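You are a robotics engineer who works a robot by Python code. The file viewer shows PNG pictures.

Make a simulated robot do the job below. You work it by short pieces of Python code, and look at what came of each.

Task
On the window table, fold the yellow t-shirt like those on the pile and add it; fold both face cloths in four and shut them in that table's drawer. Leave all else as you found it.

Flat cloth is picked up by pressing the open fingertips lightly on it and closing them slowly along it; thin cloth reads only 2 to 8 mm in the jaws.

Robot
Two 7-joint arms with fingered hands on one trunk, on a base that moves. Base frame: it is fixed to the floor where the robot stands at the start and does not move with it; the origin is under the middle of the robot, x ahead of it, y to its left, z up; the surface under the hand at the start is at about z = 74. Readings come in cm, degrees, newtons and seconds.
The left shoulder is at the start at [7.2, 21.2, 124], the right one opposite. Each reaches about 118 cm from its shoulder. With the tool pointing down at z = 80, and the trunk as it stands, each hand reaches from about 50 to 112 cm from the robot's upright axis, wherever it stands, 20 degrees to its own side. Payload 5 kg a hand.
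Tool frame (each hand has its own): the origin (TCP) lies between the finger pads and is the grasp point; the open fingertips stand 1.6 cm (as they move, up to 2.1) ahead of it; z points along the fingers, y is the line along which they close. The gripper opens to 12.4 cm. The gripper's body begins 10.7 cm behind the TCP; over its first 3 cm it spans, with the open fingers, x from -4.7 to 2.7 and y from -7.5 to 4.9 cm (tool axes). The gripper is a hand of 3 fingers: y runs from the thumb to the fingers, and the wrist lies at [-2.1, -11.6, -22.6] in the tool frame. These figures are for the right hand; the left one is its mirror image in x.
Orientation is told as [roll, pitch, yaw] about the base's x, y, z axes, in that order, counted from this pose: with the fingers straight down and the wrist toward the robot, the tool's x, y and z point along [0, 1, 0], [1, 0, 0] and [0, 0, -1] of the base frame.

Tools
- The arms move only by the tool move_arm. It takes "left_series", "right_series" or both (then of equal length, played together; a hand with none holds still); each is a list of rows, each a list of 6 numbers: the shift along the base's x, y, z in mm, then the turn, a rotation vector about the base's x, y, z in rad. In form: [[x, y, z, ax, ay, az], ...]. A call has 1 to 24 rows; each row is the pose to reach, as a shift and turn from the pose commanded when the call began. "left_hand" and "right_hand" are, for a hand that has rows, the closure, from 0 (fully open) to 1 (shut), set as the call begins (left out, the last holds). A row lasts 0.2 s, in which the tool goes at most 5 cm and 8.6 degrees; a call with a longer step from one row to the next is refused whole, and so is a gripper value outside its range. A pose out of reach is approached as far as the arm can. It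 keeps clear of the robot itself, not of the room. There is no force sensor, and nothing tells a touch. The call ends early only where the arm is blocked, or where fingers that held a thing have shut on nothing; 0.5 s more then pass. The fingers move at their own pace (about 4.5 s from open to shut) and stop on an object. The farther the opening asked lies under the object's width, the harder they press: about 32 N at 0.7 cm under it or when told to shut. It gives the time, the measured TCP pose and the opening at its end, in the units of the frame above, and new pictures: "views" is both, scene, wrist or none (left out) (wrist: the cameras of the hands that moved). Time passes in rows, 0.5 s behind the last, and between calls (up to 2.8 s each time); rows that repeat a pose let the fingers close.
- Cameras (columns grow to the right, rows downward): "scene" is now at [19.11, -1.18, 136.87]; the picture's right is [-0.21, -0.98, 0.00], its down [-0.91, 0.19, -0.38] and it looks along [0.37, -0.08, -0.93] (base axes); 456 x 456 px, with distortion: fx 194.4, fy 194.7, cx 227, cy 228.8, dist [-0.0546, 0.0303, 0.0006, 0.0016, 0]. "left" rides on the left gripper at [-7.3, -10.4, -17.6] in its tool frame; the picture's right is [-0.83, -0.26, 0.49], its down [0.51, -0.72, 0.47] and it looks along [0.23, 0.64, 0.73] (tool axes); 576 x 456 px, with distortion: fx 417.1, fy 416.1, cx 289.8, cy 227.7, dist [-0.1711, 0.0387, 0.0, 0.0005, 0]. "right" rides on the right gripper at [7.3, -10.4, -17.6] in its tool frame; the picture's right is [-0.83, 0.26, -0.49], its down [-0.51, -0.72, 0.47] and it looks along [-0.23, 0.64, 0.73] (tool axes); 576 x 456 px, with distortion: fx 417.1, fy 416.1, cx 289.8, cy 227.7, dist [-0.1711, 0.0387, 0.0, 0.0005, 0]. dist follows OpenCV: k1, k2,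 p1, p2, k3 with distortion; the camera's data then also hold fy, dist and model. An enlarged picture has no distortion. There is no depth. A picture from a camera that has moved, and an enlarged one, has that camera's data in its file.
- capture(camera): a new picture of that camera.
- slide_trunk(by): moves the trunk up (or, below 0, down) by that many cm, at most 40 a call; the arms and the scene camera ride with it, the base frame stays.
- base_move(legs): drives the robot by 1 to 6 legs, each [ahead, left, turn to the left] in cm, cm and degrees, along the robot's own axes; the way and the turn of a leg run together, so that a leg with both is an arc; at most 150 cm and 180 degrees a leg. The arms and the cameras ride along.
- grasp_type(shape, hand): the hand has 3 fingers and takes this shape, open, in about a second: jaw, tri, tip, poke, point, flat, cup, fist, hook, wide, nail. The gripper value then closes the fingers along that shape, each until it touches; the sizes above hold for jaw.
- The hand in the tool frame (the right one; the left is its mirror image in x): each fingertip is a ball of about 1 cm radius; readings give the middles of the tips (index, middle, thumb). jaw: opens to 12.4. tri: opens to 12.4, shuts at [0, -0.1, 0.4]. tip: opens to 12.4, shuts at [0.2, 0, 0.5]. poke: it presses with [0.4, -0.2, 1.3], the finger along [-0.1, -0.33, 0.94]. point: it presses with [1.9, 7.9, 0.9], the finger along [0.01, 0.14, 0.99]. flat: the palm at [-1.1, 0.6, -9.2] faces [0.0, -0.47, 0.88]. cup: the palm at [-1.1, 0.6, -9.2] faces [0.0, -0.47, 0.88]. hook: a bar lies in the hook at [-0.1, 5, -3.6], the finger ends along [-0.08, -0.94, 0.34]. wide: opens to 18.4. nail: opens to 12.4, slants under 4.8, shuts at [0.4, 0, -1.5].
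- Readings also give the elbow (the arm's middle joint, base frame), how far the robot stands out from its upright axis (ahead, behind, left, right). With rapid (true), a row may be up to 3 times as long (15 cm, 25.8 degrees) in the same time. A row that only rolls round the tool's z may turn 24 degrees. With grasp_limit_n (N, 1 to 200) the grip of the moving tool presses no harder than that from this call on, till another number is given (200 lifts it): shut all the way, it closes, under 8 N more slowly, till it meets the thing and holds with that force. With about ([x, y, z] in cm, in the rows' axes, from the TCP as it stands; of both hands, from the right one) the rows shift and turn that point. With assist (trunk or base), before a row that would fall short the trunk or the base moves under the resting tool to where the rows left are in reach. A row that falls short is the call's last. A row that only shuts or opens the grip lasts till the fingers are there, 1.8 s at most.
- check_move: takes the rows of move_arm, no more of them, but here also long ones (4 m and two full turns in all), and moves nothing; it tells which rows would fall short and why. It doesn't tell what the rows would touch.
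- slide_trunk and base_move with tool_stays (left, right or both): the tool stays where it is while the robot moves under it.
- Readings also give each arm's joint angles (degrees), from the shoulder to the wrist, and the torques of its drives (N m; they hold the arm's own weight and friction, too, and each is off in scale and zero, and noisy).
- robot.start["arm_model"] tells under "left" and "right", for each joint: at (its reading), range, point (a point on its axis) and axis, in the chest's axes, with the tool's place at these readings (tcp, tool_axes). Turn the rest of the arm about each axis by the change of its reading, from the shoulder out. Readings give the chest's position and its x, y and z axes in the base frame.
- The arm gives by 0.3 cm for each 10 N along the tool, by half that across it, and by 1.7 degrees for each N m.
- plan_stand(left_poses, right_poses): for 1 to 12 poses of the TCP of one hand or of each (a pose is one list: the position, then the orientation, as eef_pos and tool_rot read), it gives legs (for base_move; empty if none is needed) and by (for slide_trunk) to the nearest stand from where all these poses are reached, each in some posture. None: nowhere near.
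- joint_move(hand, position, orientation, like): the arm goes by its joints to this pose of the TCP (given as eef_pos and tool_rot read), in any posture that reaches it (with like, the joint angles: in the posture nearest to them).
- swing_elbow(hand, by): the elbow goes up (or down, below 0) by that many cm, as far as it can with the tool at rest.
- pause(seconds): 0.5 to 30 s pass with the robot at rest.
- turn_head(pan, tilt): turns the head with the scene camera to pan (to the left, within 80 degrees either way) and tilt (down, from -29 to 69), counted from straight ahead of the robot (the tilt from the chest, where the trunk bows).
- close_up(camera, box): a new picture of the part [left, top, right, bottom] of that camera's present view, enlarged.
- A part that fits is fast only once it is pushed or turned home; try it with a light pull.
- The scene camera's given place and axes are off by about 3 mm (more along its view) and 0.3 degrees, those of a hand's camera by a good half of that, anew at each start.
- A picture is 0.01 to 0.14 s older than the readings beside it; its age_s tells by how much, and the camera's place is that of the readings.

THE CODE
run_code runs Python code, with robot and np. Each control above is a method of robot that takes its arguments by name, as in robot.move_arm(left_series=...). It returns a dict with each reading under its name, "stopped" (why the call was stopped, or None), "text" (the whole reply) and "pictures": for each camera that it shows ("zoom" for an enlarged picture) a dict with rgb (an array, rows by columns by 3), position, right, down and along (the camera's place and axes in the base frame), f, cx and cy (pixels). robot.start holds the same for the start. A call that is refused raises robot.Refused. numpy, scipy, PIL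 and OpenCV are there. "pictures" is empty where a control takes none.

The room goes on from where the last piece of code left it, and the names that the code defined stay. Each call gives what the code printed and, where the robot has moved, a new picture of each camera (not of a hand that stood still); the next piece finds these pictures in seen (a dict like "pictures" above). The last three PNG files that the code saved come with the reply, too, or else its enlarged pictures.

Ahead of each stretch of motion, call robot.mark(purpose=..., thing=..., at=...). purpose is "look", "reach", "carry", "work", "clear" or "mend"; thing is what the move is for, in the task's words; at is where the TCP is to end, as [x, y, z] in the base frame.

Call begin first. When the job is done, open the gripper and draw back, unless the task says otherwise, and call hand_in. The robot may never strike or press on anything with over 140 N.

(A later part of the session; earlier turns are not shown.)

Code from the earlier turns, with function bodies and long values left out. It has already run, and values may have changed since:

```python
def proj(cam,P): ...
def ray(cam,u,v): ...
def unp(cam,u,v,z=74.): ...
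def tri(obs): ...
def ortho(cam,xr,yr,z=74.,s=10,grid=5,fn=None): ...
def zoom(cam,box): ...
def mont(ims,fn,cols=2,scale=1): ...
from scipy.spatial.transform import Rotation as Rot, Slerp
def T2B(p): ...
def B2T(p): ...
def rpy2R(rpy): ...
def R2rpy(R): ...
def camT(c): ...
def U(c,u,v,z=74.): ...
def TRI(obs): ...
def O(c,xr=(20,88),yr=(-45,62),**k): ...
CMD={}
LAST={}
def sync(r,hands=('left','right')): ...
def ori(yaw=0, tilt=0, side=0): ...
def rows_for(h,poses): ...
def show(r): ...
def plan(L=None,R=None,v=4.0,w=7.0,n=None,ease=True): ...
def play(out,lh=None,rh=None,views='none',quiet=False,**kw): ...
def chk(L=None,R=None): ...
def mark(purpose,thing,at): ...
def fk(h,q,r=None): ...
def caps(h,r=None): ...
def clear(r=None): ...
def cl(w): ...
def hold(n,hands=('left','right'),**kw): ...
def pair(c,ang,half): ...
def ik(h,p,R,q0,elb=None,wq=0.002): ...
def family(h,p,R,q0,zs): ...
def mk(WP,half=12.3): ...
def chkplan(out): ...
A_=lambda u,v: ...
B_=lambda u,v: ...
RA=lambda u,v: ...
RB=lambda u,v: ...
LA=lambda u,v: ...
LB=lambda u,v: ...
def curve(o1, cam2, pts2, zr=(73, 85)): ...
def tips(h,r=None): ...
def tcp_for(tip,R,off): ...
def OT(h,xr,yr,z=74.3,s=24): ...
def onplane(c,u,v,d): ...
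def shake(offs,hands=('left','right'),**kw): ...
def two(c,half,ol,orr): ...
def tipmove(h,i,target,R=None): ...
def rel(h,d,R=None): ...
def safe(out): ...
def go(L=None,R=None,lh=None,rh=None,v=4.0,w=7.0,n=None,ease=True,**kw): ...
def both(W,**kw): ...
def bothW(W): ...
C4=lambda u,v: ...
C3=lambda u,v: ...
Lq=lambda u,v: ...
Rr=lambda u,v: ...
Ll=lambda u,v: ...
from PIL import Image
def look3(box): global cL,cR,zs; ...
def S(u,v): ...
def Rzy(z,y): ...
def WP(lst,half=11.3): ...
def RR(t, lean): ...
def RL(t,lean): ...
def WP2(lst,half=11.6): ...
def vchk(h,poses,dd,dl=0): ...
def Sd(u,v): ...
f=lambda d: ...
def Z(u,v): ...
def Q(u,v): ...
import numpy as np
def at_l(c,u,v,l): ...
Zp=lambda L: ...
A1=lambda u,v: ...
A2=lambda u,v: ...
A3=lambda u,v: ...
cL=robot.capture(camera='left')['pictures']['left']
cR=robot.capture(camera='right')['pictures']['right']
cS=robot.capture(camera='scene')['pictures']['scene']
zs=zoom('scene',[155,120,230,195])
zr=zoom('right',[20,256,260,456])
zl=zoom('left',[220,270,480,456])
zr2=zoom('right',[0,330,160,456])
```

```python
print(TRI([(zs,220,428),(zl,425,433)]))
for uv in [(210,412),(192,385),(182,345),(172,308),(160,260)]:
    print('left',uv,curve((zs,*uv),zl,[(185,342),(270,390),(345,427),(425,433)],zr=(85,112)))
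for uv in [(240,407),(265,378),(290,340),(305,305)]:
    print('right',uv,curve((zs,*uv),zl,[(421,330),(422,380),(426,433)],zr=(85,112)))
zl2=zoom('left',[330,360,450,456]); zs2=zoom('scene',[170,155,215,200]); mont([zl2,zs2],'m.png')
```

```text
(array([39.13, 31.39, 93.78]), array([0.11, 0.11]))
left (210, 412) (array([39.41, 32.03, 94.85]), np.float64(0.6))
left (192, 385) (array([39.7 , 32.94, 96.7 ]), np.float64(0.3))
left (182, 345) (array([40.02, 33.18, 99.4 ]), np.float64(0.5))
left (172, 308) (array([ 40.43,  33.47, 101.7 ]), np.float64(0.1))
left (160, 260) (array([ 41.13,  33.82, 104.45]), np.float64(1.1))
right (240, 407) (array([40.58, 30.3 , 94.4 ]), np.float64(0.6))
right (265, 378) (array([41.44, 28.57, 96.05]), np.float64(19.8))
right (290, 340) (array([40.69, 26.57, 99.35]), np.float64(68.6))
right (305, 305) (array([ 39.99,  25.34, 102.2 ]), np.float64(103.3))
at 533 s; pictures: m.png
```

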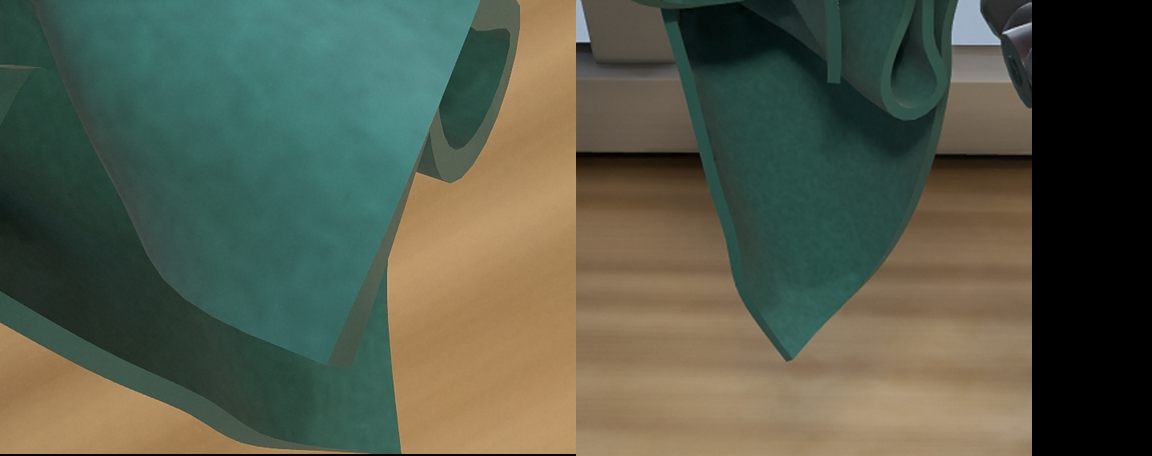

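```python
am=robot.start['arm_model']
for h in ('left','right'):
    print(h,[j['range'] for j in am[h]['joints']] if 'joints' in am[h] else am[h].keys())
F0=np.array([39.13,31.39,93.78]); e1=np.array([.17,.43,.88]); e2=np.array([.75,-.55,.35])
def cand(PL,rot,up=0.1,ny=.35):
    Rz=Rot.from_euler('z',rot,degrees=True).as_matrix()
    F=np.array(PL,float)+Rz@(F0-CMD['left'][0]); a=Rz@e1;b=Rz@e2
    n=np.cross(a,b); n/=np.linalg.norm(n)
    z=np.array([b[0],b[1],0]); z/=np.linalg.norm(z); z[2]=up
    y=-n.copy(); y[2]=ny
    Rr=Rzy(z,y); tgt=F+2.1*a+2.1*b
    return (np.array(PL,float),Rz@CMD['left'][1]),(tgt,Rr),F
for PL,rot in [((46,16,122),50),((46,8,122),50),((48,8,122),65),((48,16,120),35),((48,6,120),35)]:
    l,r,F=cand(PL,rot); print(PL,rot,F,r[0],r[1][:,2])
    out=plan(L=[l],R=[(r[0]-5*r[1][:,2],r[1])]); chkplan(out)
```

```text
left dict_keys(['at', 'range', 'point', 'axis', 'slides', 'tcp', 'tool_axes'])
right dict_keys(['at', 'range', 'point', 'axis', 'slides', 'tcp', 'tool_axes'])
(46, 16, 122) 50 [ 41.8   13.16 103.78] [ 43.24  14.48 106.36] [0.97 0.24 0.1 ]
13 every row is in reach
(46, 8, 122) 50 [ 41.8    5.16 103.78] [ 43.24   6.48 106.36] [0.97 0.24 0.1 ]
13 every row is in reach
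(48, 8, 122) 65 [ 44.68   4.17 103.78] [ 45.73   5.82 106.36] [0.87 0.48 0.1 ]
12 every row is in reach
(48, 16, 120) 35 [ 43.21  14.35 101.78] [ 44.94  15.25 104.36] [ 0.99 -0.02  0.1 ]
13 every row is in reach
(48, 6, 120) 35 [ 43.21   4.35 101.78] [ 44.94   5.25 104.36] [ 0.99 -0.02  0.1 ]
13 every row is in reach
at 533 s; pictures: scene
```

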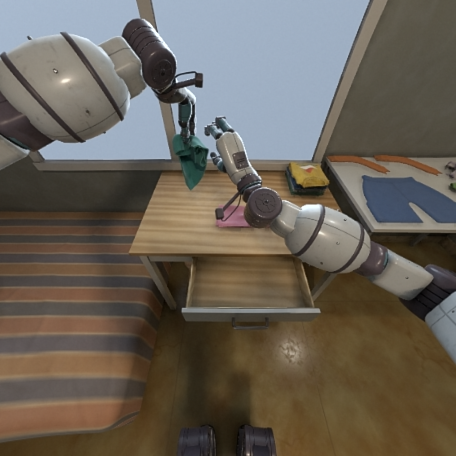

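```python
l,r,F=cand((48,14,122),50)
pre=r[0]-7*r[1][:,2]
mark('mend','green face cloth',r[0])
def mid(h,p,R,f): return (np.array(p,float),Slerp([0,1],Rot.from_matrix(np.array([CMD[h][1],R])))(f).as_matrix())
go(L=[mid('left',(46,25,117),l[1],.4),l],R=[mid('right',(33.5,15,108),r[1],.5),(pre,r[1])],rh=cl(5.5),v=3,w=6)
print(F,r[0],clear())
look3([185,105,260,180])
```

```text
left pos [ 47.97  13.98 122.01] err [-0.03 -0.02  0.01] rpy [ 0.1 -5.  45. ] w 0.0 elb [ 11.  40. 134.] q [128.8, 6.7, -83.8, 63.5, 53.9, -107.4, 91.3]
right pos [ 38.48  10.9  105.76] err [0.01 0.08 0.09] rpy [ 96.1 -22.5 -78.6] w 5.4 elb [-13. -16.  83.] q [52.5, 17.0, -42.7, 107.1, 110.7, 67.2, -32.5]
[ 43.8   11.16 103.78] [ 45.24  12.48 106.36] [(12.0, 'fing', 'fing'), (19.5, 'fing', 'hand')]
at 536 s; pictures: scene, right, left, m.png
```

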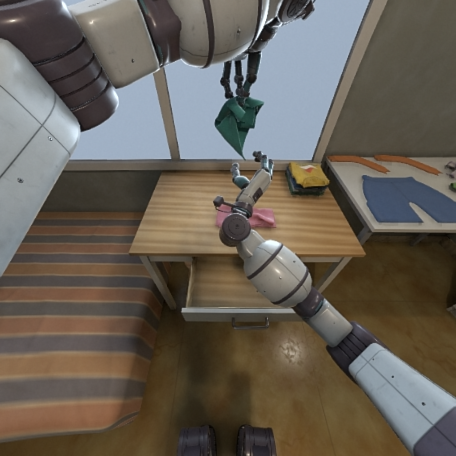

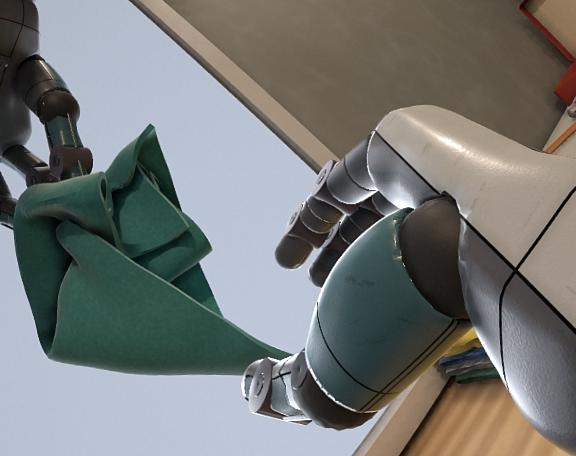

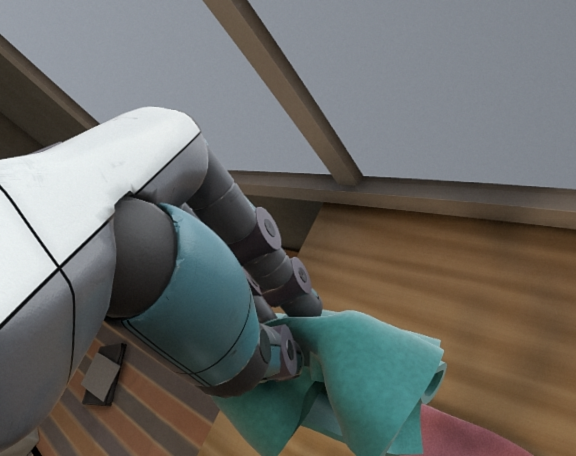

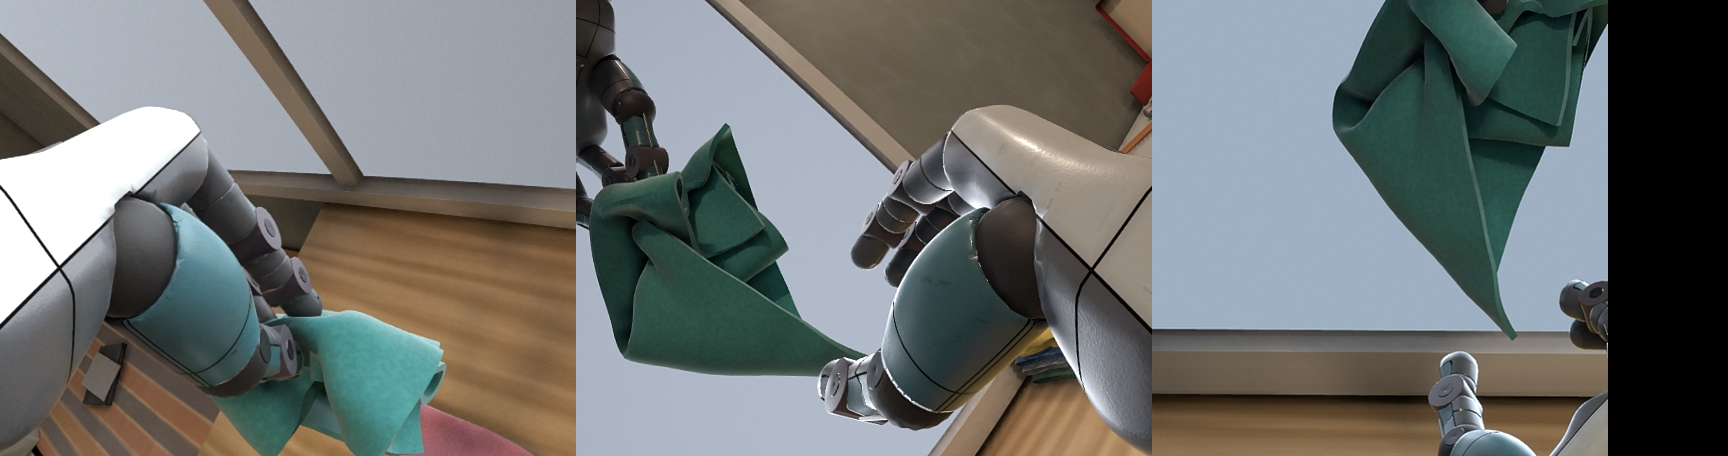

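```python
zr=zoom('right',[180,280,330,400]); zs=zoom('scene',[225,135,270,180]); mont([zr,zs],'m.png',scale=1.5)
print(zr['rgb'].shape, tips('right'))
```

```text
(454, 576, 3) [[ 39.47   7.86 107.89]
 [ 39.92   7.11 105.89]
 [ 38.09  14.48 104.32]]
at 537 s; pictures: m.png
```

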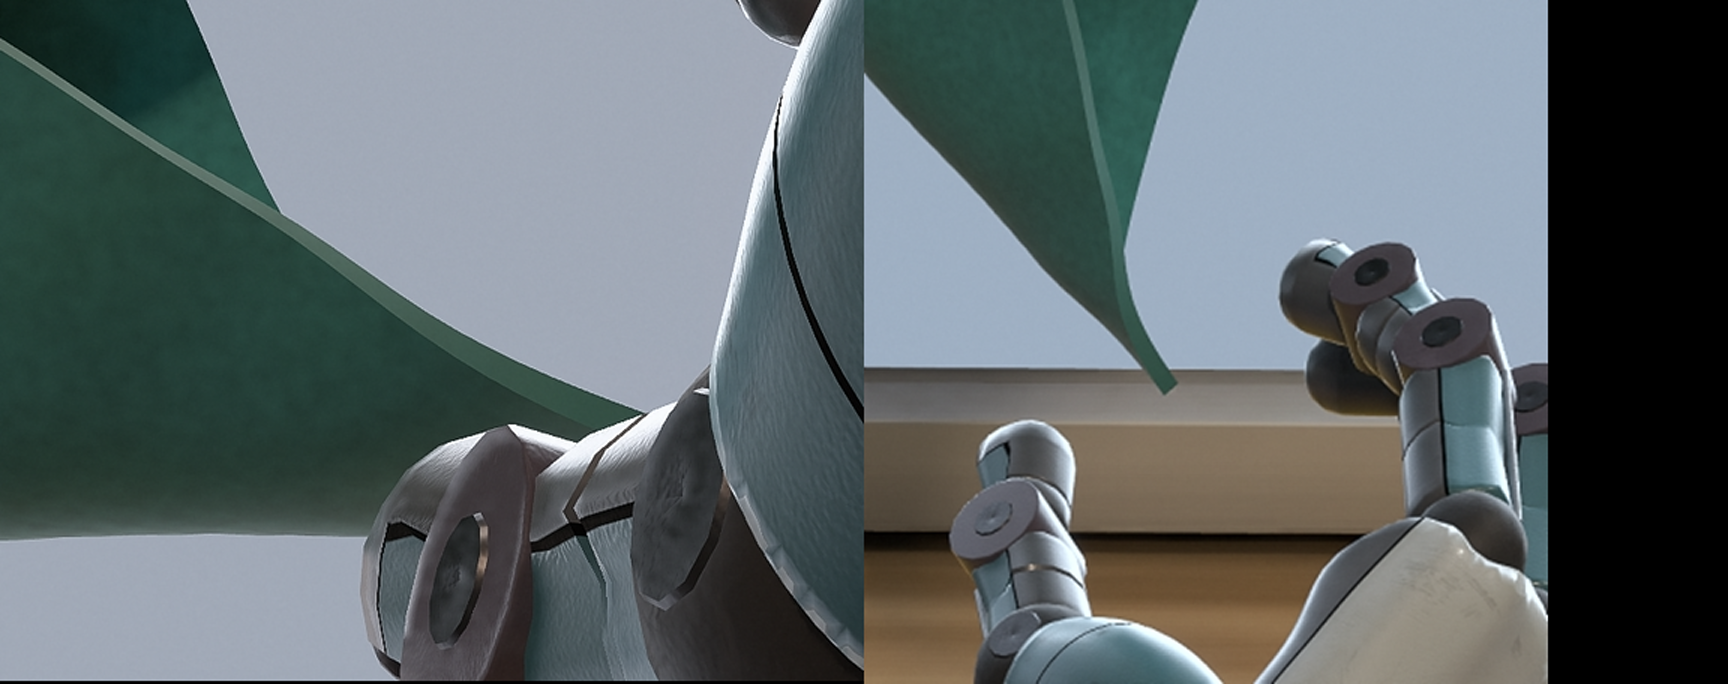

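```python
pl=np.array([(0,45),(140,138),(280,222),(400,310),(500,372),(620,420),(760,475)])/1.5
for uv in [(1170,388),(1145,345),(1122,300),(1115,230),(1098,140),(1075,20)]:
    print(uv,curve((zs,(uv[0]-864)/1.5,uv[1]/1.5),zr,pl,zr=(98,118)))
pl2=np.array([(0,540),(200,534),(370,538),(500,530),(700,490)])/1.5
for uv in [(1110,335),(1045,272),(980,195)]:
    print('far',uv,curve((zs,(uv[0]-864)/1.5,uv[1]/1.5),zr,pl2,zr=(98,118)))
print((proj(camT(zs),tips('right'))[0]*1.5+[864,0]).round())
print((proj(camT(zr),tips('right'))[0]*1.5).round())
```

```text
(1170, 388) (array([ 43.68,  10.92, 103.75]), np.float64(1.1))
(1145, 345) (array([ 43.21,  11.64, 105.1 ]), np.float64(0.8))
(1122, 300) (array([ 42.26,  12.32, 106.7 ]), np.float64(0.2))
(1115, 230) (array([ 42.39,  12.56, 108.3 ]), np.float64(0.6))
(1098, 140) (array([ 42.5 ,  13.05, 110.3 ]), np.float64(1.0))
(1075, 20) (array([ 44.33,  13.58, 112.15]), np.float64(37.3))
far (1110, 335) (array([ 46.08,  12.28, 103.85]), np.float64(0.6))
far (1045, 272) (array([ 46.11,  13.95, 105.45]), np.float64(1.3))
far (980, 195) (array([ 46.43,  15.56, 107.2 ]), np.float64(0.1))
[[1332.  311.]
 [1354.  384.]
 [1029.  489.]]
[[ 651. -123.]
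 [ 813.  -23.]
 [ 500.  591.]]
at 537 s; pictures: none, as the robot has not moved
```

```python
Rr=Rzy((.93,.34,.06),(.3,-.82,.48))
tg=np.array([44.6,13.1,105.9])
mark('mend','green face cloth',tg)
go(R=[(tg,Rr)],v=2.2)
look3([215,125,275,185])
```

```text
left pos [ 47.96  13.98 122.  ] err [-0.04 -0.02  0.  ] rpy [ 0.  -5.  44.9] w 0.0 elb [ 11.  40. 134.] q [128.6, 6.7, -83.8, 63.6, 53.9, -107.3, 91.4]
right pos [ 44.55  13.15 105.95] err [-0.05  0.05  0.05] rpy [ 93.7 -29.  -71.6] w 5.4 elb [ -9. -17.  86.] q [58.5, 18.1, -44.2, 99.4, 113.6, 58.3, -32.2]
at 539 s; pictures: scene, right, m.png
```

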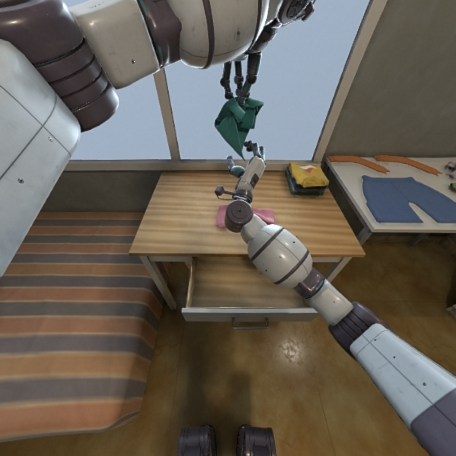

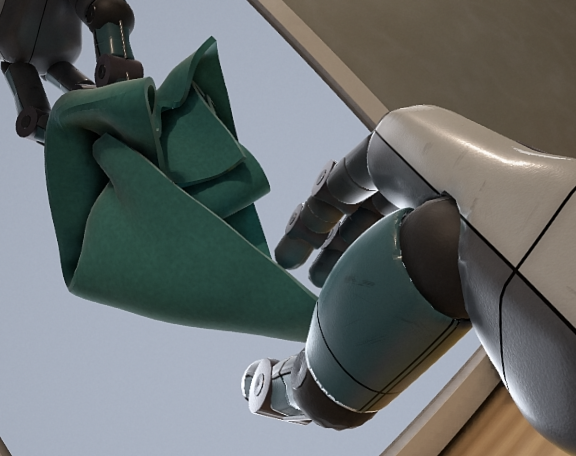

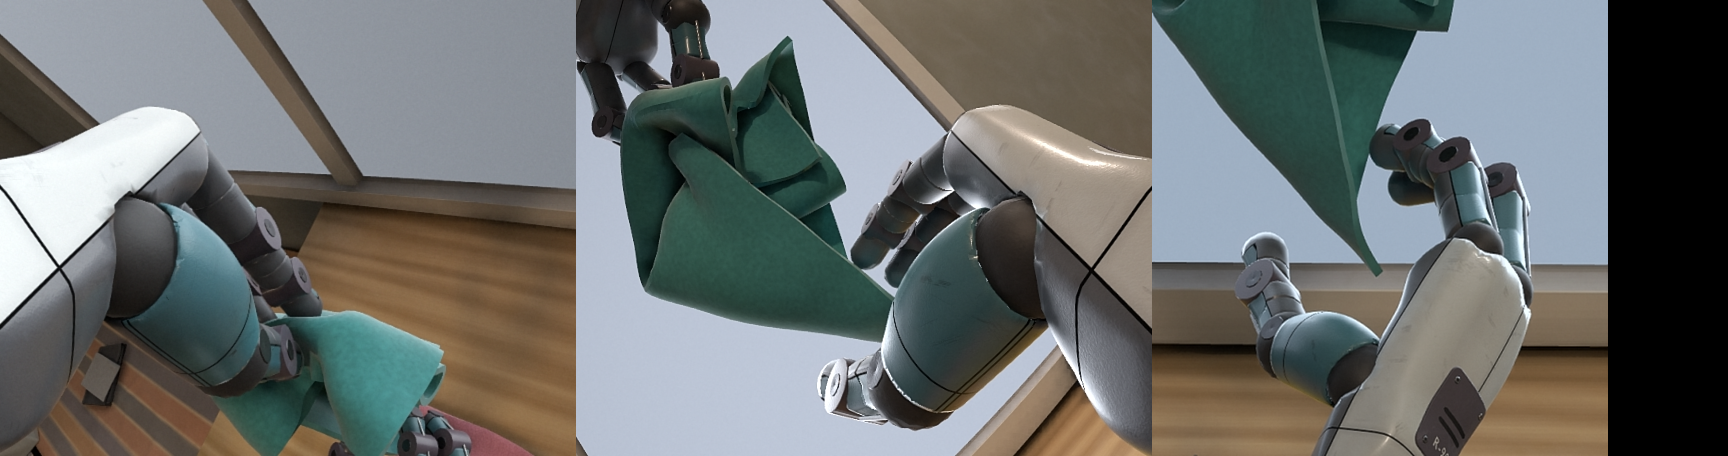

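```python
hold(2,hands=('right',),rh=1)
print(LAST['right_fingertips'])
look3([215,125,275,185])
```

```text
left pos [ 47.97  13.98 122.  ] err [-0.03 -0.02  0.  ] rpy [ 0. -5. 45.] w 0.0 elb [ 11.  40. 134.] q [128.6, 6.8, -83.8, 63.6, 53.9, -107.3, 91.4]
right pos [ 44.54  13.15 105.97] err [-0.06  0.05  0.07] rpy [ 93.7 -29.  -71.5] w 0.0 elb [ -9. -17.  86.] q [58.5, 18.2, -44.1, 99.4, 113.6, 58.3, -32.2]
[[0.98, 0.4, 0.57], [-1.61, 0.2, 0.44], [-0.04, -1.15, 0.42]]
at 543 s; pictures: scene, right, m.png
```

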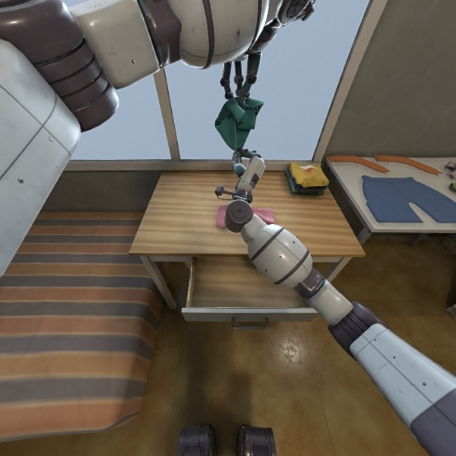

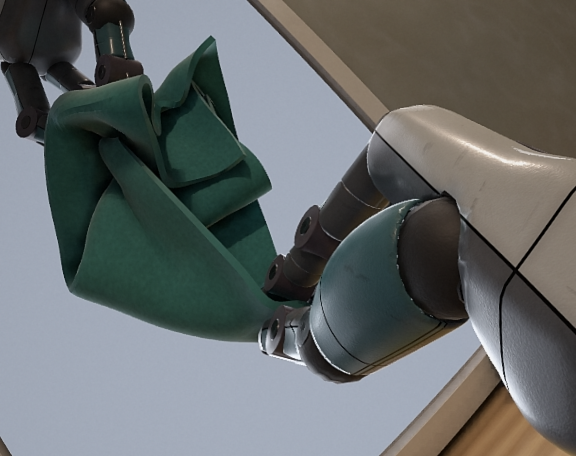

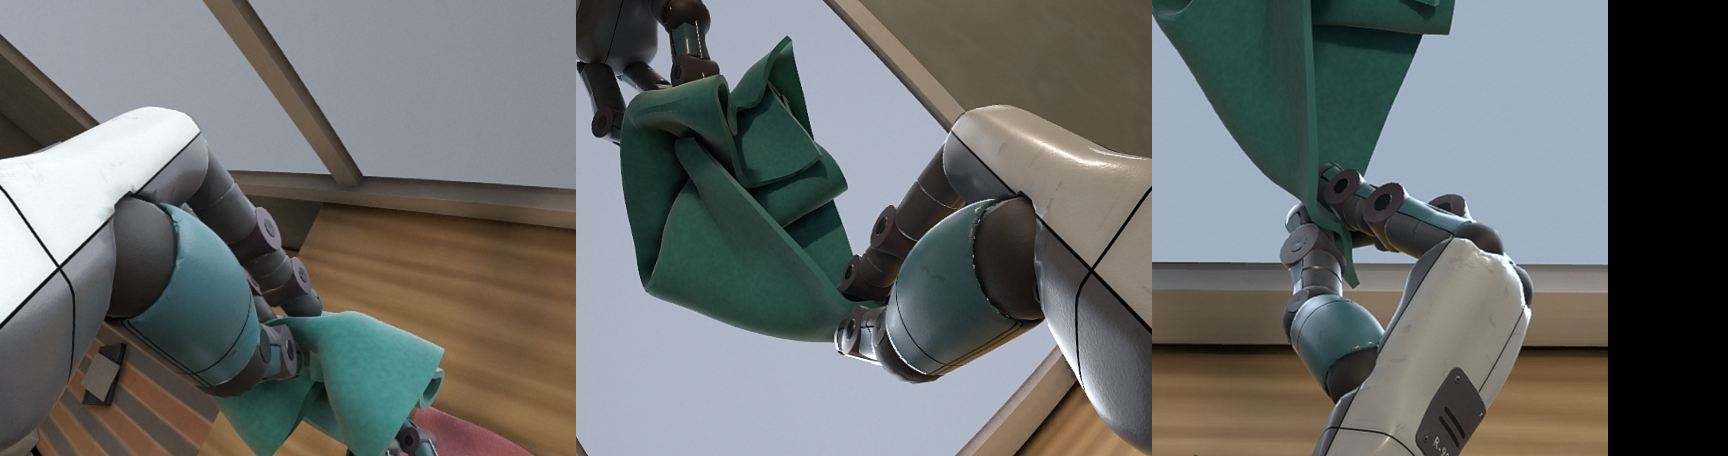

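```python
Rr=ori(10,55)
mark('mend','green face cloth',(42,-1.5,119))
go(L=[((48,15,121),None),((47,13.5,119),None)],R=[mid('right',(42.5,4,109.5),Rr,.5),((42,-1.5,119),Rr)],v=3,w=7)
print(LAST['right_fingertips'],clear())
look3([200,90,290,180])
```

```text
left pos [ 46.9   13.23 119.09] err [-0.1  -0.27  0.09] rpy [-0.2 -4.7 45.1] w 0.0 elb [ 11.  41. 133.] q [127.6, 7.5, -85.6, 66.9, 55.2, -106.8, 95.1]
right pos [ 41.93  -1.43 118.87] err [-0.07  0.07 -0.13] rpy [ -0.4 -55.8  11.2] w 0.0 elb [ -7. -37. 145.] q [158.8, 45.4, -146.6, 118.2, 163.9, 54.0, -45.5]
[[0.92, 0.39, 0.55], [-1.61, 0.2, 0.44], [-0.1, -1.07, 0.45]] [(8.2, 'fing', 'fing'), (8.4, 'cam', 'hand')]
at 549 s; pictures: scene, right, left, m.png
```

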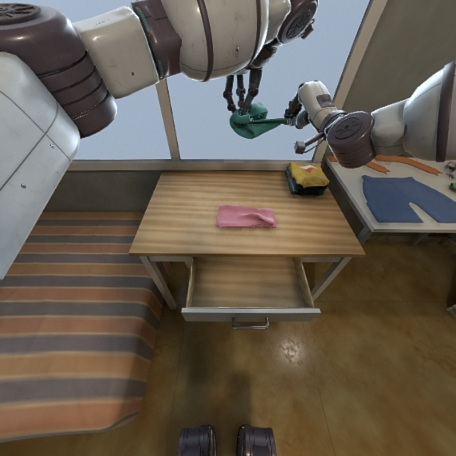

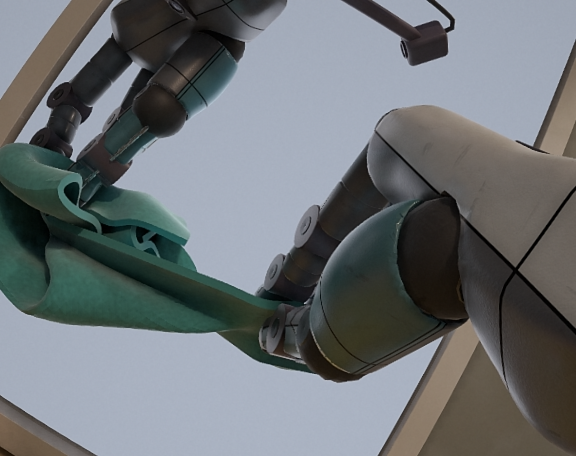

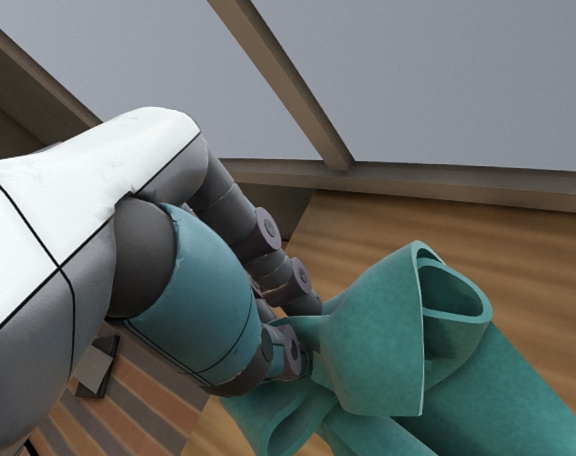

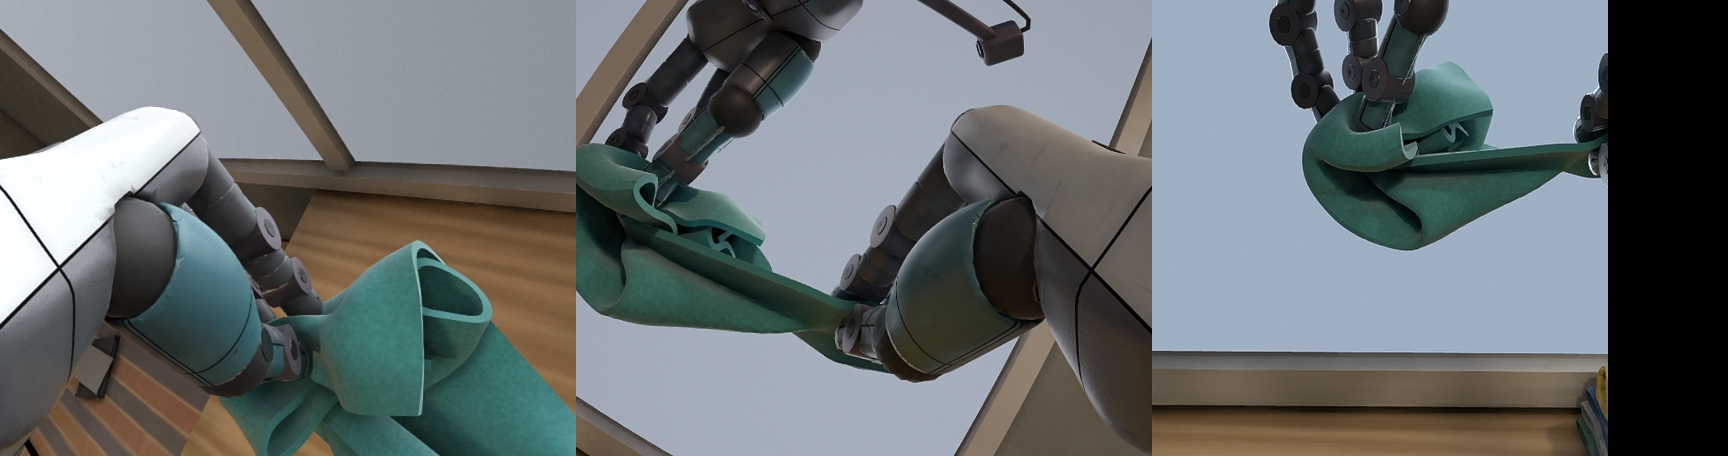

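```python
mark('clear','green face cloth',(47,13.5,119))
hold(2,hands=('left',),lh=cl(6))
print(LAST['right_fingertips'],LAST['left_fingertips'])
look3([215,100,315,200])
```

```text
left pos [ 47.02  13.46 119.05] err [ 0.02 -0.04  0.05] rpy [-0.  -5.  45.1] w 6.05 elb [ 11.  41. 133.] q [127.7, 7.6, -85.8, 66.9, 55.0, -106.9, 94.9]
right pos [ 42.    -1.57 118.91] err [ 0.   -0.07 -0.09] rpy [ -0.4 -55.9  11.2] w 0.0 elb [ -7. -37. 145.] q [158.9, 45.6, -146.7, 118.1, 163.8, 53.8, -45.4]
[[0.92, 0.39, 0.55], [-1.61, 0.2, 0.44], [-0.1, -1.07, 0.45]] [[-0.89, 4.03, 0.58], [1.6, 4.01, 0.45], [0.05, -4.14, 0.41]]
at 551 s; pictures: scene, left, m.png
```

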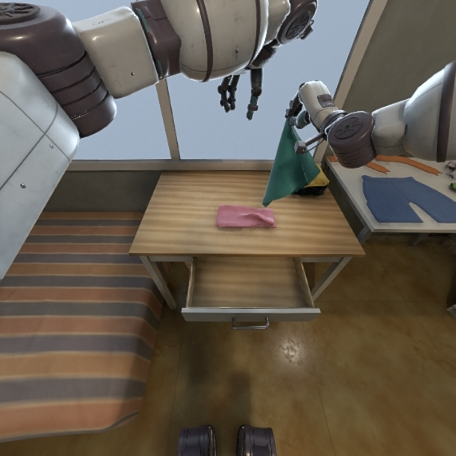

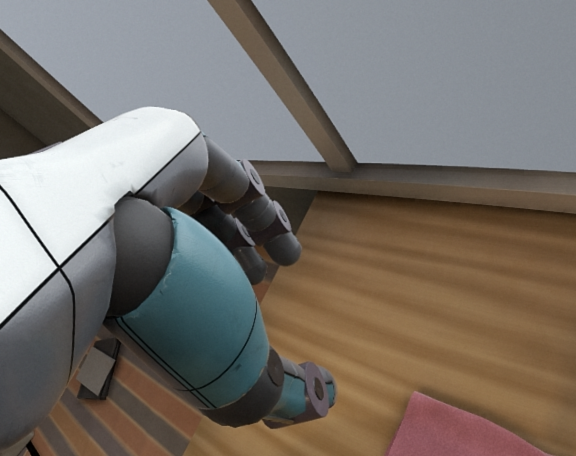

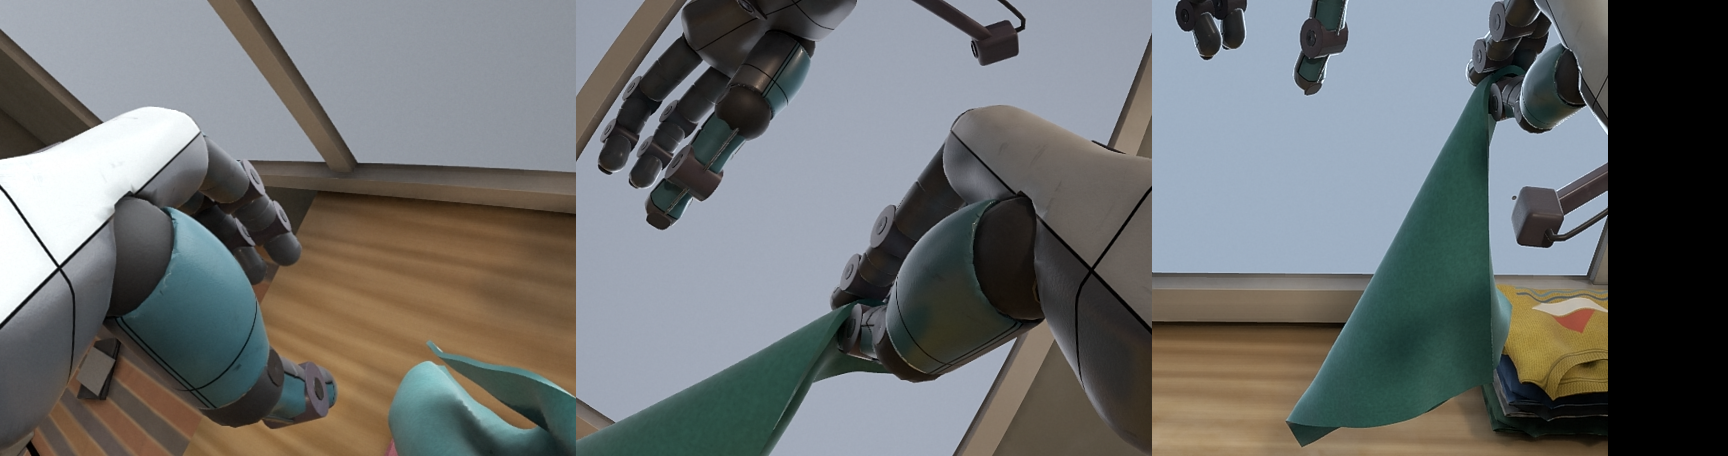

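```python
zp=zoom('scene',[205,190,290,245]); zg=zoom('scene',[235,105,345,215])
a=O(zp,xr=(30,57),yr=(-10,28),z=74.5,s=20)
mont([a,zg['rgb'],zp['rgb']],'m.png',cols=3)
def wrist(h):
    P,R=fk(h,LAST[h+'_joint angles'],LAST); return P
print(robot.start['arm_model']['left']['range'])
```

```text
[[-66.0, 170.0], [-23.0, 147.0], [-147.0, 147.0], [2.0, 144.0], [-164.0, 164.0], [-115.0, 115.0], [-172.0, 172.0]]
at 554 s; pictures: none, as the robot has not moved
```

View m.png

```text
The path m.png is not an absolute path, it should start with `/`. Maybe you meant /m.png?
```

```python
mont([a,zg['rgb'],zp['rgb']],'m2.png',cols=3)
```

```text
at 554 s; pictures: none, as the robot has not moved
```

```python
import os
print(os.getcwd(),[(f,os.path.getsize(f)) for f in os.listdir('.') if f.endswith('png')][:20],a.shape)
Image.fromarray(a).save('a.png'); Image.fromarray(zg['rgb']).save('b.png'); Image.fromarray(zp['rgb']).save('c.png')
```

```text
/workdir/runs/start0 [('r.png', 303750), ('m2.png', 844833), ('a.png', 238891), ('c.png', 297367), ('s.png', 666122), ('m1.png', 821950), ('o1.png', 415225), ('m3.png', 619267), ('m.png', 844833), ('b.png', 248937)] (540, 760, 3)
at 554 s; pictures: a.png, b.png, c.png
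```

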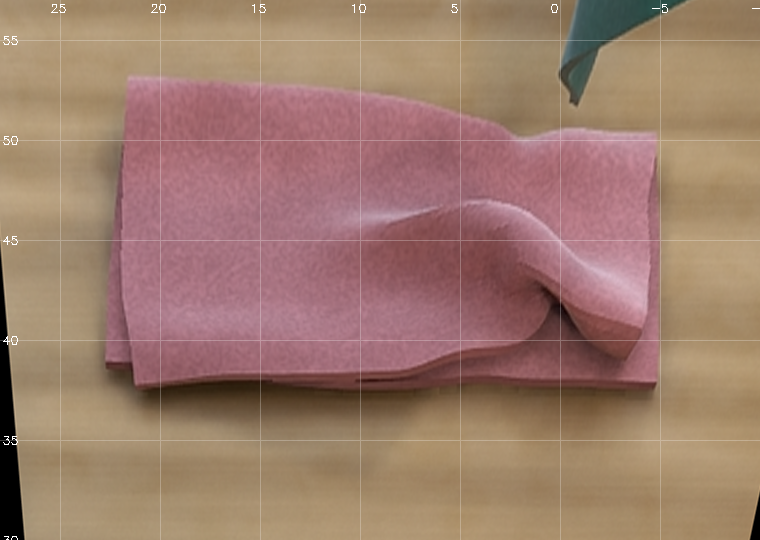

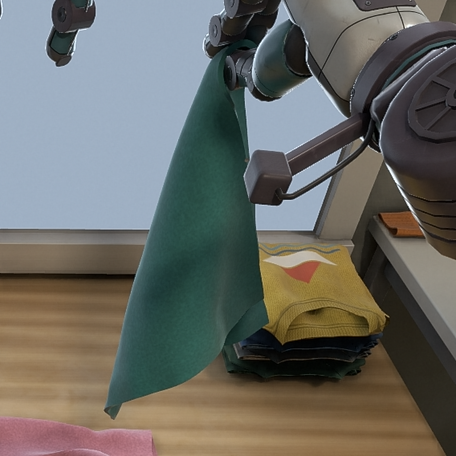

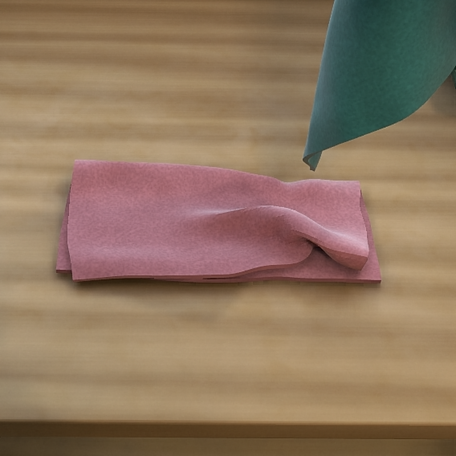

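```python
def reach(h,seq):
    r=robot.check_move(**{h+'_series':rows_for(h,[(np.array(p,float),o) for p,o in seq])})
    return 'ok' if 'every row is in reach' in r['text'] else r['text'][:260].replace('\n',' | ')
for d,yaw in [(43,-90),(43,-75),(38,-80),(35,-75),(33,-75),(33,-85)]:
    print(d,yaw,reach('left',[((44,16,95),ori(-30,0)),((43.5,13,76),ori(yaw-10,0)),((d+1,53,76),ori(yaw,0)),((d-1,62,79),ori(yaw,25)),((d-2,67,73.5),ori(yaw,55)),((d,60,73.5),ori(yaw,55))]))
```

```text
43 -90 left hand would fall short: row 4, 5, 6 (row 4: the arm is stretched; short by 4.9 cm and 14.0 degrees; the last pose is in reach with the trunk moved by -25.0 cm; with assist the robot looks for a place from which the rows are in reach) | left fingertips at the
43 -75 left hand would fall short: row 5, 6 (row 5: the arm is stretched; short by 6.8 cm and 32.0 degrees; the last pose is in reach with the trunk moved by -15.0 cm; with assist the robot looks for a place from which the rows are in reach) | left fingertips at the la
38 -80 left hand would fall short: row 5, 6 (row 5: the arm is stretched; short by 5.0 cm and 24.0 degrees; the last pose is in reach with the trunk moved by -10.0 cm; with assist the robot looks for a place from which the rows are in reach) | left fingertips at the la
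35 -75 left hand would fall short: row 5, 6 (row 5: the arm is stretched; short by 2.4 cm and 10.0 degrees; the last pose is in reach with the trunk moved by -15.0 cm; with assist the robot looks for a place from which the rows are in reach) | left fingertips at the la
33 -75 left hand would fall short: row 5, 6 (row 5: the arm is stretched; short by 1.6 cm and 6.0 degrees; the last pose is in reach with the trunk moved by -15.0 cm; with assist the robot looks for a place from which the rows are in reach) | left fingertips at the las
33 -85 left hand would fall short: row 5, 6 (row 5: the arm is stretched; short by 3.5 cm and 17.0 degrees; the last pose is in reach with the trunk moved by -20.0 cm; with assist the robot looks for a place from which the rows are in reach) | left fingertips at the la
at 557 s; pictures: scene
```

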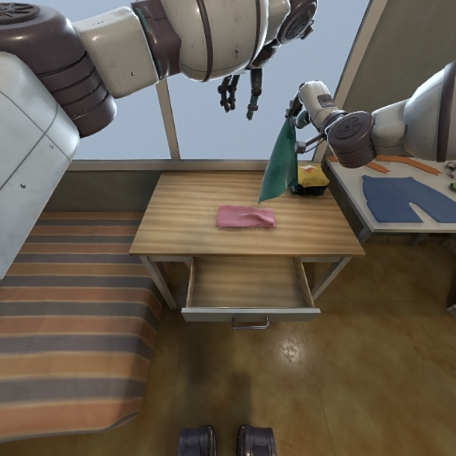

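```python
for d,yaw,t in [(33,-70,50),(32,-72,50),(31,-75,50),(30,-70,50),(33,-65,50),(33,-70,45)]:
    ax=np.array([np.cos(np.radians(yaw)),np.sin(np.radians(yaw)),0]); c=np.array([d,60.5,73.0])
    print(d,yaw,t,reach('left',[((44,16,95),ori(-30,0)),((43.5,13,76),ori(yaw-10,0)),(c+7*ax+[0,0,3],ori(yaw,0)),(c-2*ax+[0,0,6],ori(yaw,25)),(c-4.5*ax,ori(yaw,t)),(c,ori(yaw,t))])[:130])
print([ (k,v) for k,v in LAST.items() if 'stand' in k or 'out' in k or 'trunk' in k or 'base' in k])
```

```text
33 -70 50 ok
32 -72 50 ok
31 -75 50 ok
30 -70 50 ok
33 -65 50 ok
33 -70 45 ok
[('trunk travel left (down, up)', [-43.4, 13.0]), ('stands out', [96.0, 26.0, 32.0, 64.0]), ("left joints allow a turn about the tool's z of", [160.0, -50.0]), ("right joints allow a turn about the tool's z of", [0.0, -60.0]), ('left hand out of reach, approached as far as the arm can', 'row 8 (row 8: joint 4 at its end (1 is at the shoulder); short by 0.6 cm and 3.0 degrees)'), ('right hand out of reach, approached as far as the arm can', 'row 8 (row 8: joint 4 at its end (1 is at the shoulder); short by 0.4 cm and 2.0 degrees)')]
at 561 s; pictures: scene
```

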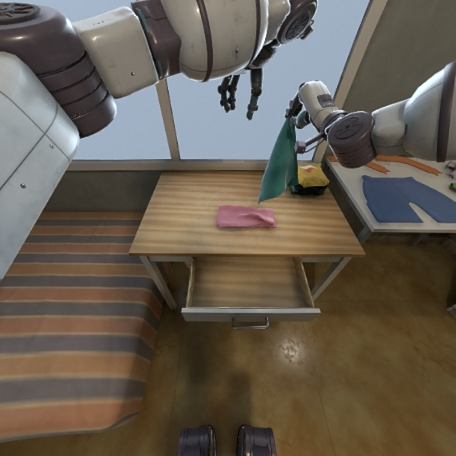

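```python
mark('reach','pink face cloth',(43.7,12.8,75.7))
go(L=[((46,17,102),ori(-25,2)),((44,13.5,84),ori(-80,1.5)),((43.7,12.8,78),ori(-88,1.5))],lh=cl(4),v=4,w=7.5)
im=OT('left',(32,56),(0,28),z=74.6,s=22); zp=zoom('scene',[195,185,280,240])
Image.fromarray(im).save('a.png'); Image.fromarray(zp['rgb']).save('b.png')
```

```text
left pos [43.73 12.81 77.98] err [ 0.03  0.01 -0.02] rpy [ -0.3  -1.5 -88.1] w 4.03 elb [  8.  48. 107.] q [95.6, 15.1, -77.5, 51.8, 104.1, -61.6, -63.8]
right pos [ 42.03  -1.56 118.86] err [ 0.03 -0.06 -0.14] rpy [ -0.4 -55.8  11.2] w 0.0 elb [ -7. -37. 145.] q [158.9, 45.6, -146.7, 118.1, 163.8, 53.8, -45.4]
at 565 s; pictures: scene, left, a.png, b.png
```

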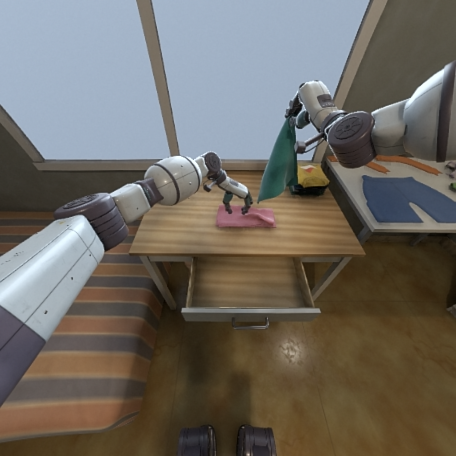

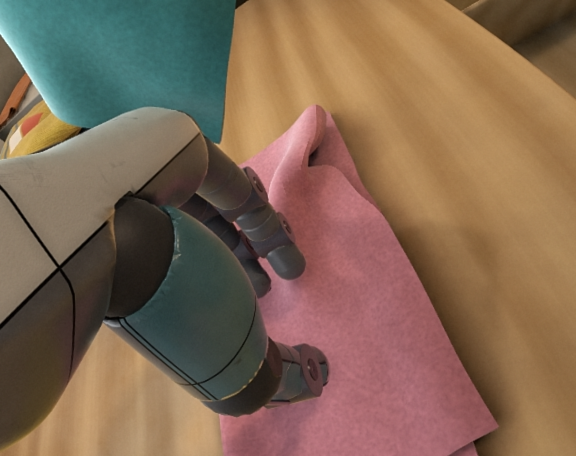

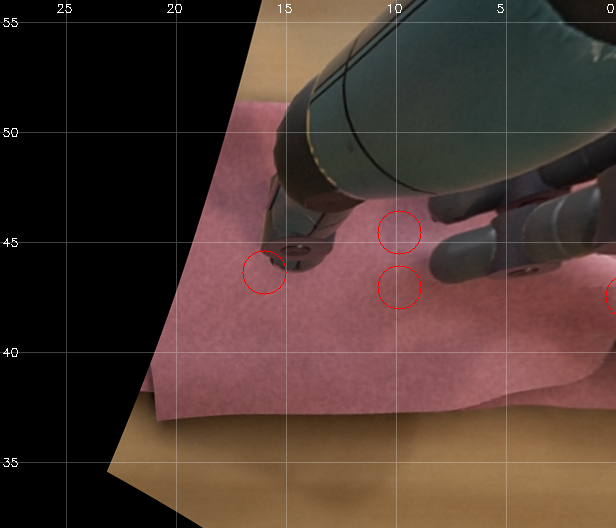

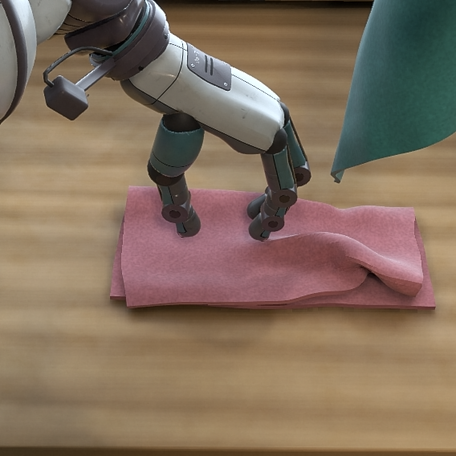

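```python
go(L=[((43.9,11.9,75.6),None)],v=1.5)
mark('work','pink face cloth',(34,53.5,75.6))
go(L=[((43.2,17,75.6),ori(-86.5,1.5))],v=1.8)
zp=zoom('scene',[195,185,280,240]); Image.fromarray(zp['rgb']).save('b.png')
```

```text
left pos [43.89 11.94 75.83] err [-0.01  0.04  0.23] rpy [ -0.3  -1.4 -88. ] w 4.05 elb [  8.  46. 106.] q [94.4, 13.0, -77.0, 48.4, 103.5, -61.1, -65.6]
right pos [ 41.95  -1.54 118.96] err [-0.05 -0.04 -0.04] rpy [ -0.4 -55.9  11.2] w 0.0 elb [ -7. -37. 145.] q [158.9, 45.6, -146.7, 118.1, 163.8, 53.8, -45.4]
left pos [43.26 16.86 75.86] err [ 0.06 -0.14  0.26] rpy [  0.2  -1.6 -86.7] w 3.98 elb [  7.  51. 106.] q [93.7, 19.1, -77.1, 54.5, 103.8, -60.1, -64.7]
right pos [ 41.97  -1.59 118.98] err [-0.03 -0.09 -0.02] rpy [ -0.4 -55.9  11.2] w 0.0 elb [ -7. -37. 145.] q [158.9, 45.6, -146.6, 118.1, 163.8, 53.8, -45.4]
at 568 s; pictures: scene, left, b.png
```

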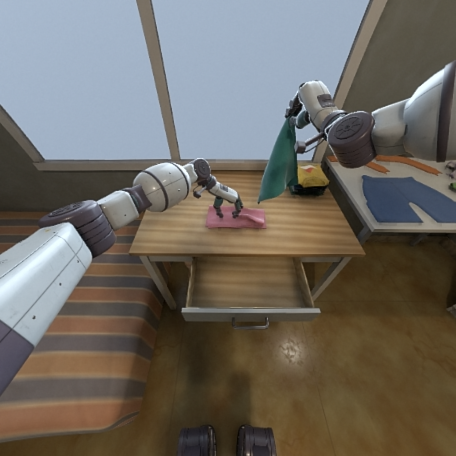

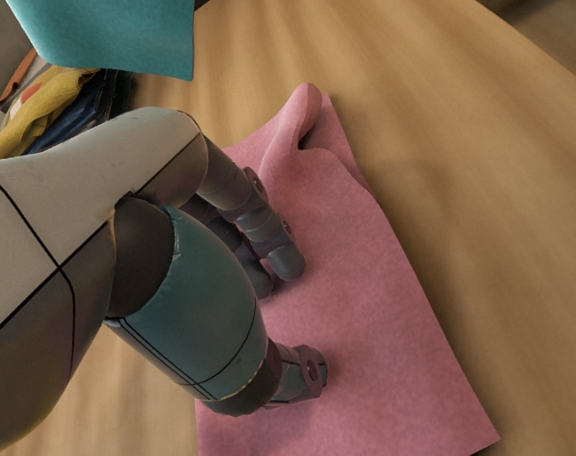

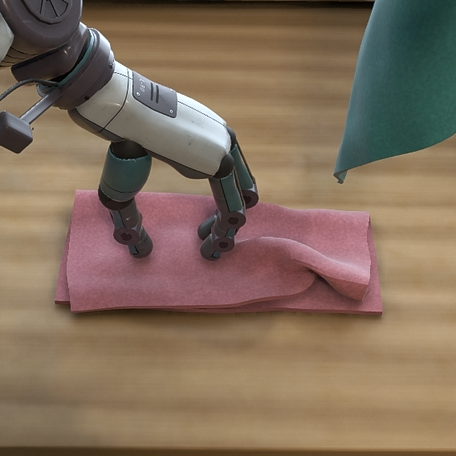

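```python
go(L=[((39.2,35,75.6),ori(-79,1.5)),((34.4,52.6,75.6),ori(-72,1.5))],v=2.4)
im=OT('left',(18,46),(42,68),z=74.6,s=20); zp=zoom('scene',[105,200,195,270])
Image.fromarray(im).save('a.png'); Image.fromarray(zp['rgb']).save('b.png')
```

```text
left pos [34.51 52.43 75.9 ] err [ 0.11 -0.17  0.3 ] rpy [  0.1  -1.8 -72.3] w 4.04 elb [ -9.  75. 108.] q [84.9, 53.5, -70.5, 73.4, 110.5, -58.6, -68.5]
right pos [ 41.98  -1.6  118.97] err [-0.02 -0.1  -0.03] rpy [ -0.4 -55.9  11.2] w 0.0 elb [ -7. -37. 145.] q [159.0, 45.6, -146.6, 118.1, 163.9, 53.8, -45.4]
at 572 s; pictures: scene, left, a.png, b.png
```

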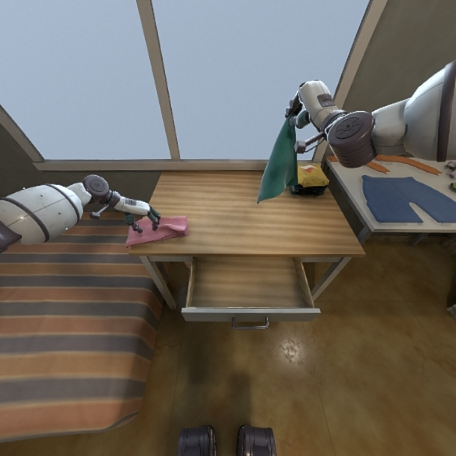

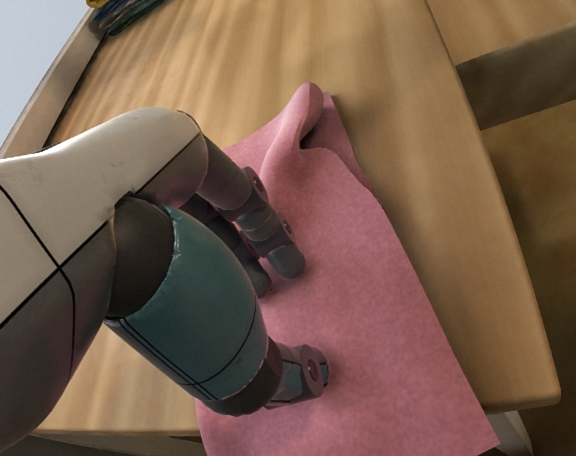

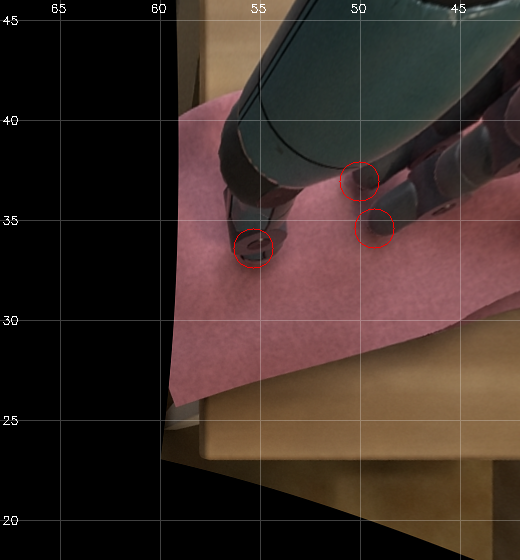

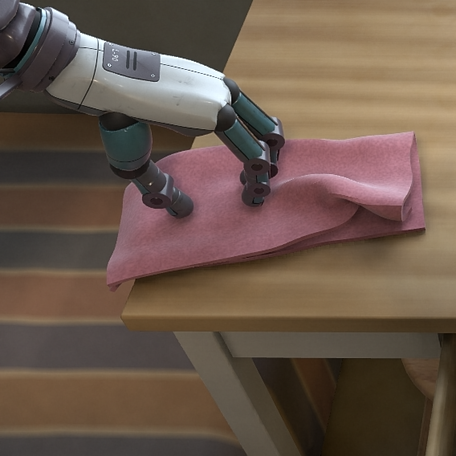

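```python
ax=np.array([np.cos(np.radians(-73)),np.sin(np.radians(-73)),0])
p=CMD['left'][0]-0.9*ax
go(L=[(p,None)],v=1)
c=np.array([33.0,59.0,75.3])
mark('reach','pink face cloth',c)
go(L=[(p+[0,0.3,2.2],ori(-72,3)),(c-3*ax+[0,0,3.5],ori(-72,28)),(c-5*ax+[0,0,-0.5],ori(-72,50))],lh=cl(5),v=2.5,w=7)
print(tips('left'))
look3([105,210,165,270])
```

```text
left pos [34.25 53.33 75.91] err [ 0.11 -0.13  0.31] rpy [  0.1  -1.7 -72.3] w 3.9 elb [-10.  75. 108.] q [84.6, 54.0, -70.2, 73.2, 110.8, -59.0, -69.2]
right pos [ 41.98  -1.6  118.97] err [-0.02 -0.1  -0.03] rpy [ -0.4 -55.9  11.2] w 0.0 elb [ -7. -37. 145.] q [159.0, 45.6, -146.6, 118.1, 163.9, 53.8, -45.5]
left pos [31.53 63.78 74.79] err [-0.01  0.   -0.01] rpy [  0.3 -49.9 -72.4] w 5.02 elb [-10.  69.  98.] q [67.7, 42.4, -34.4, 30.9, 142.9, -94.1, -111.4]
right pos [ 42.    -1.58 118.94] err [ 0.   -0.08 -0.06] rpy [ -0.4 -55.9  11.2] w 0.0 elb [ -7. -37. 145.] q [158.9, 45.6, -146.6, 118.1, 163.8, 53.8, -45.4]
[[31.59 61.01 77.17]
 [33.9  61.82 77.1 ]
 [30.94 65.68 71.67]]
at 576 s; pictures: scene, left, m.png
```

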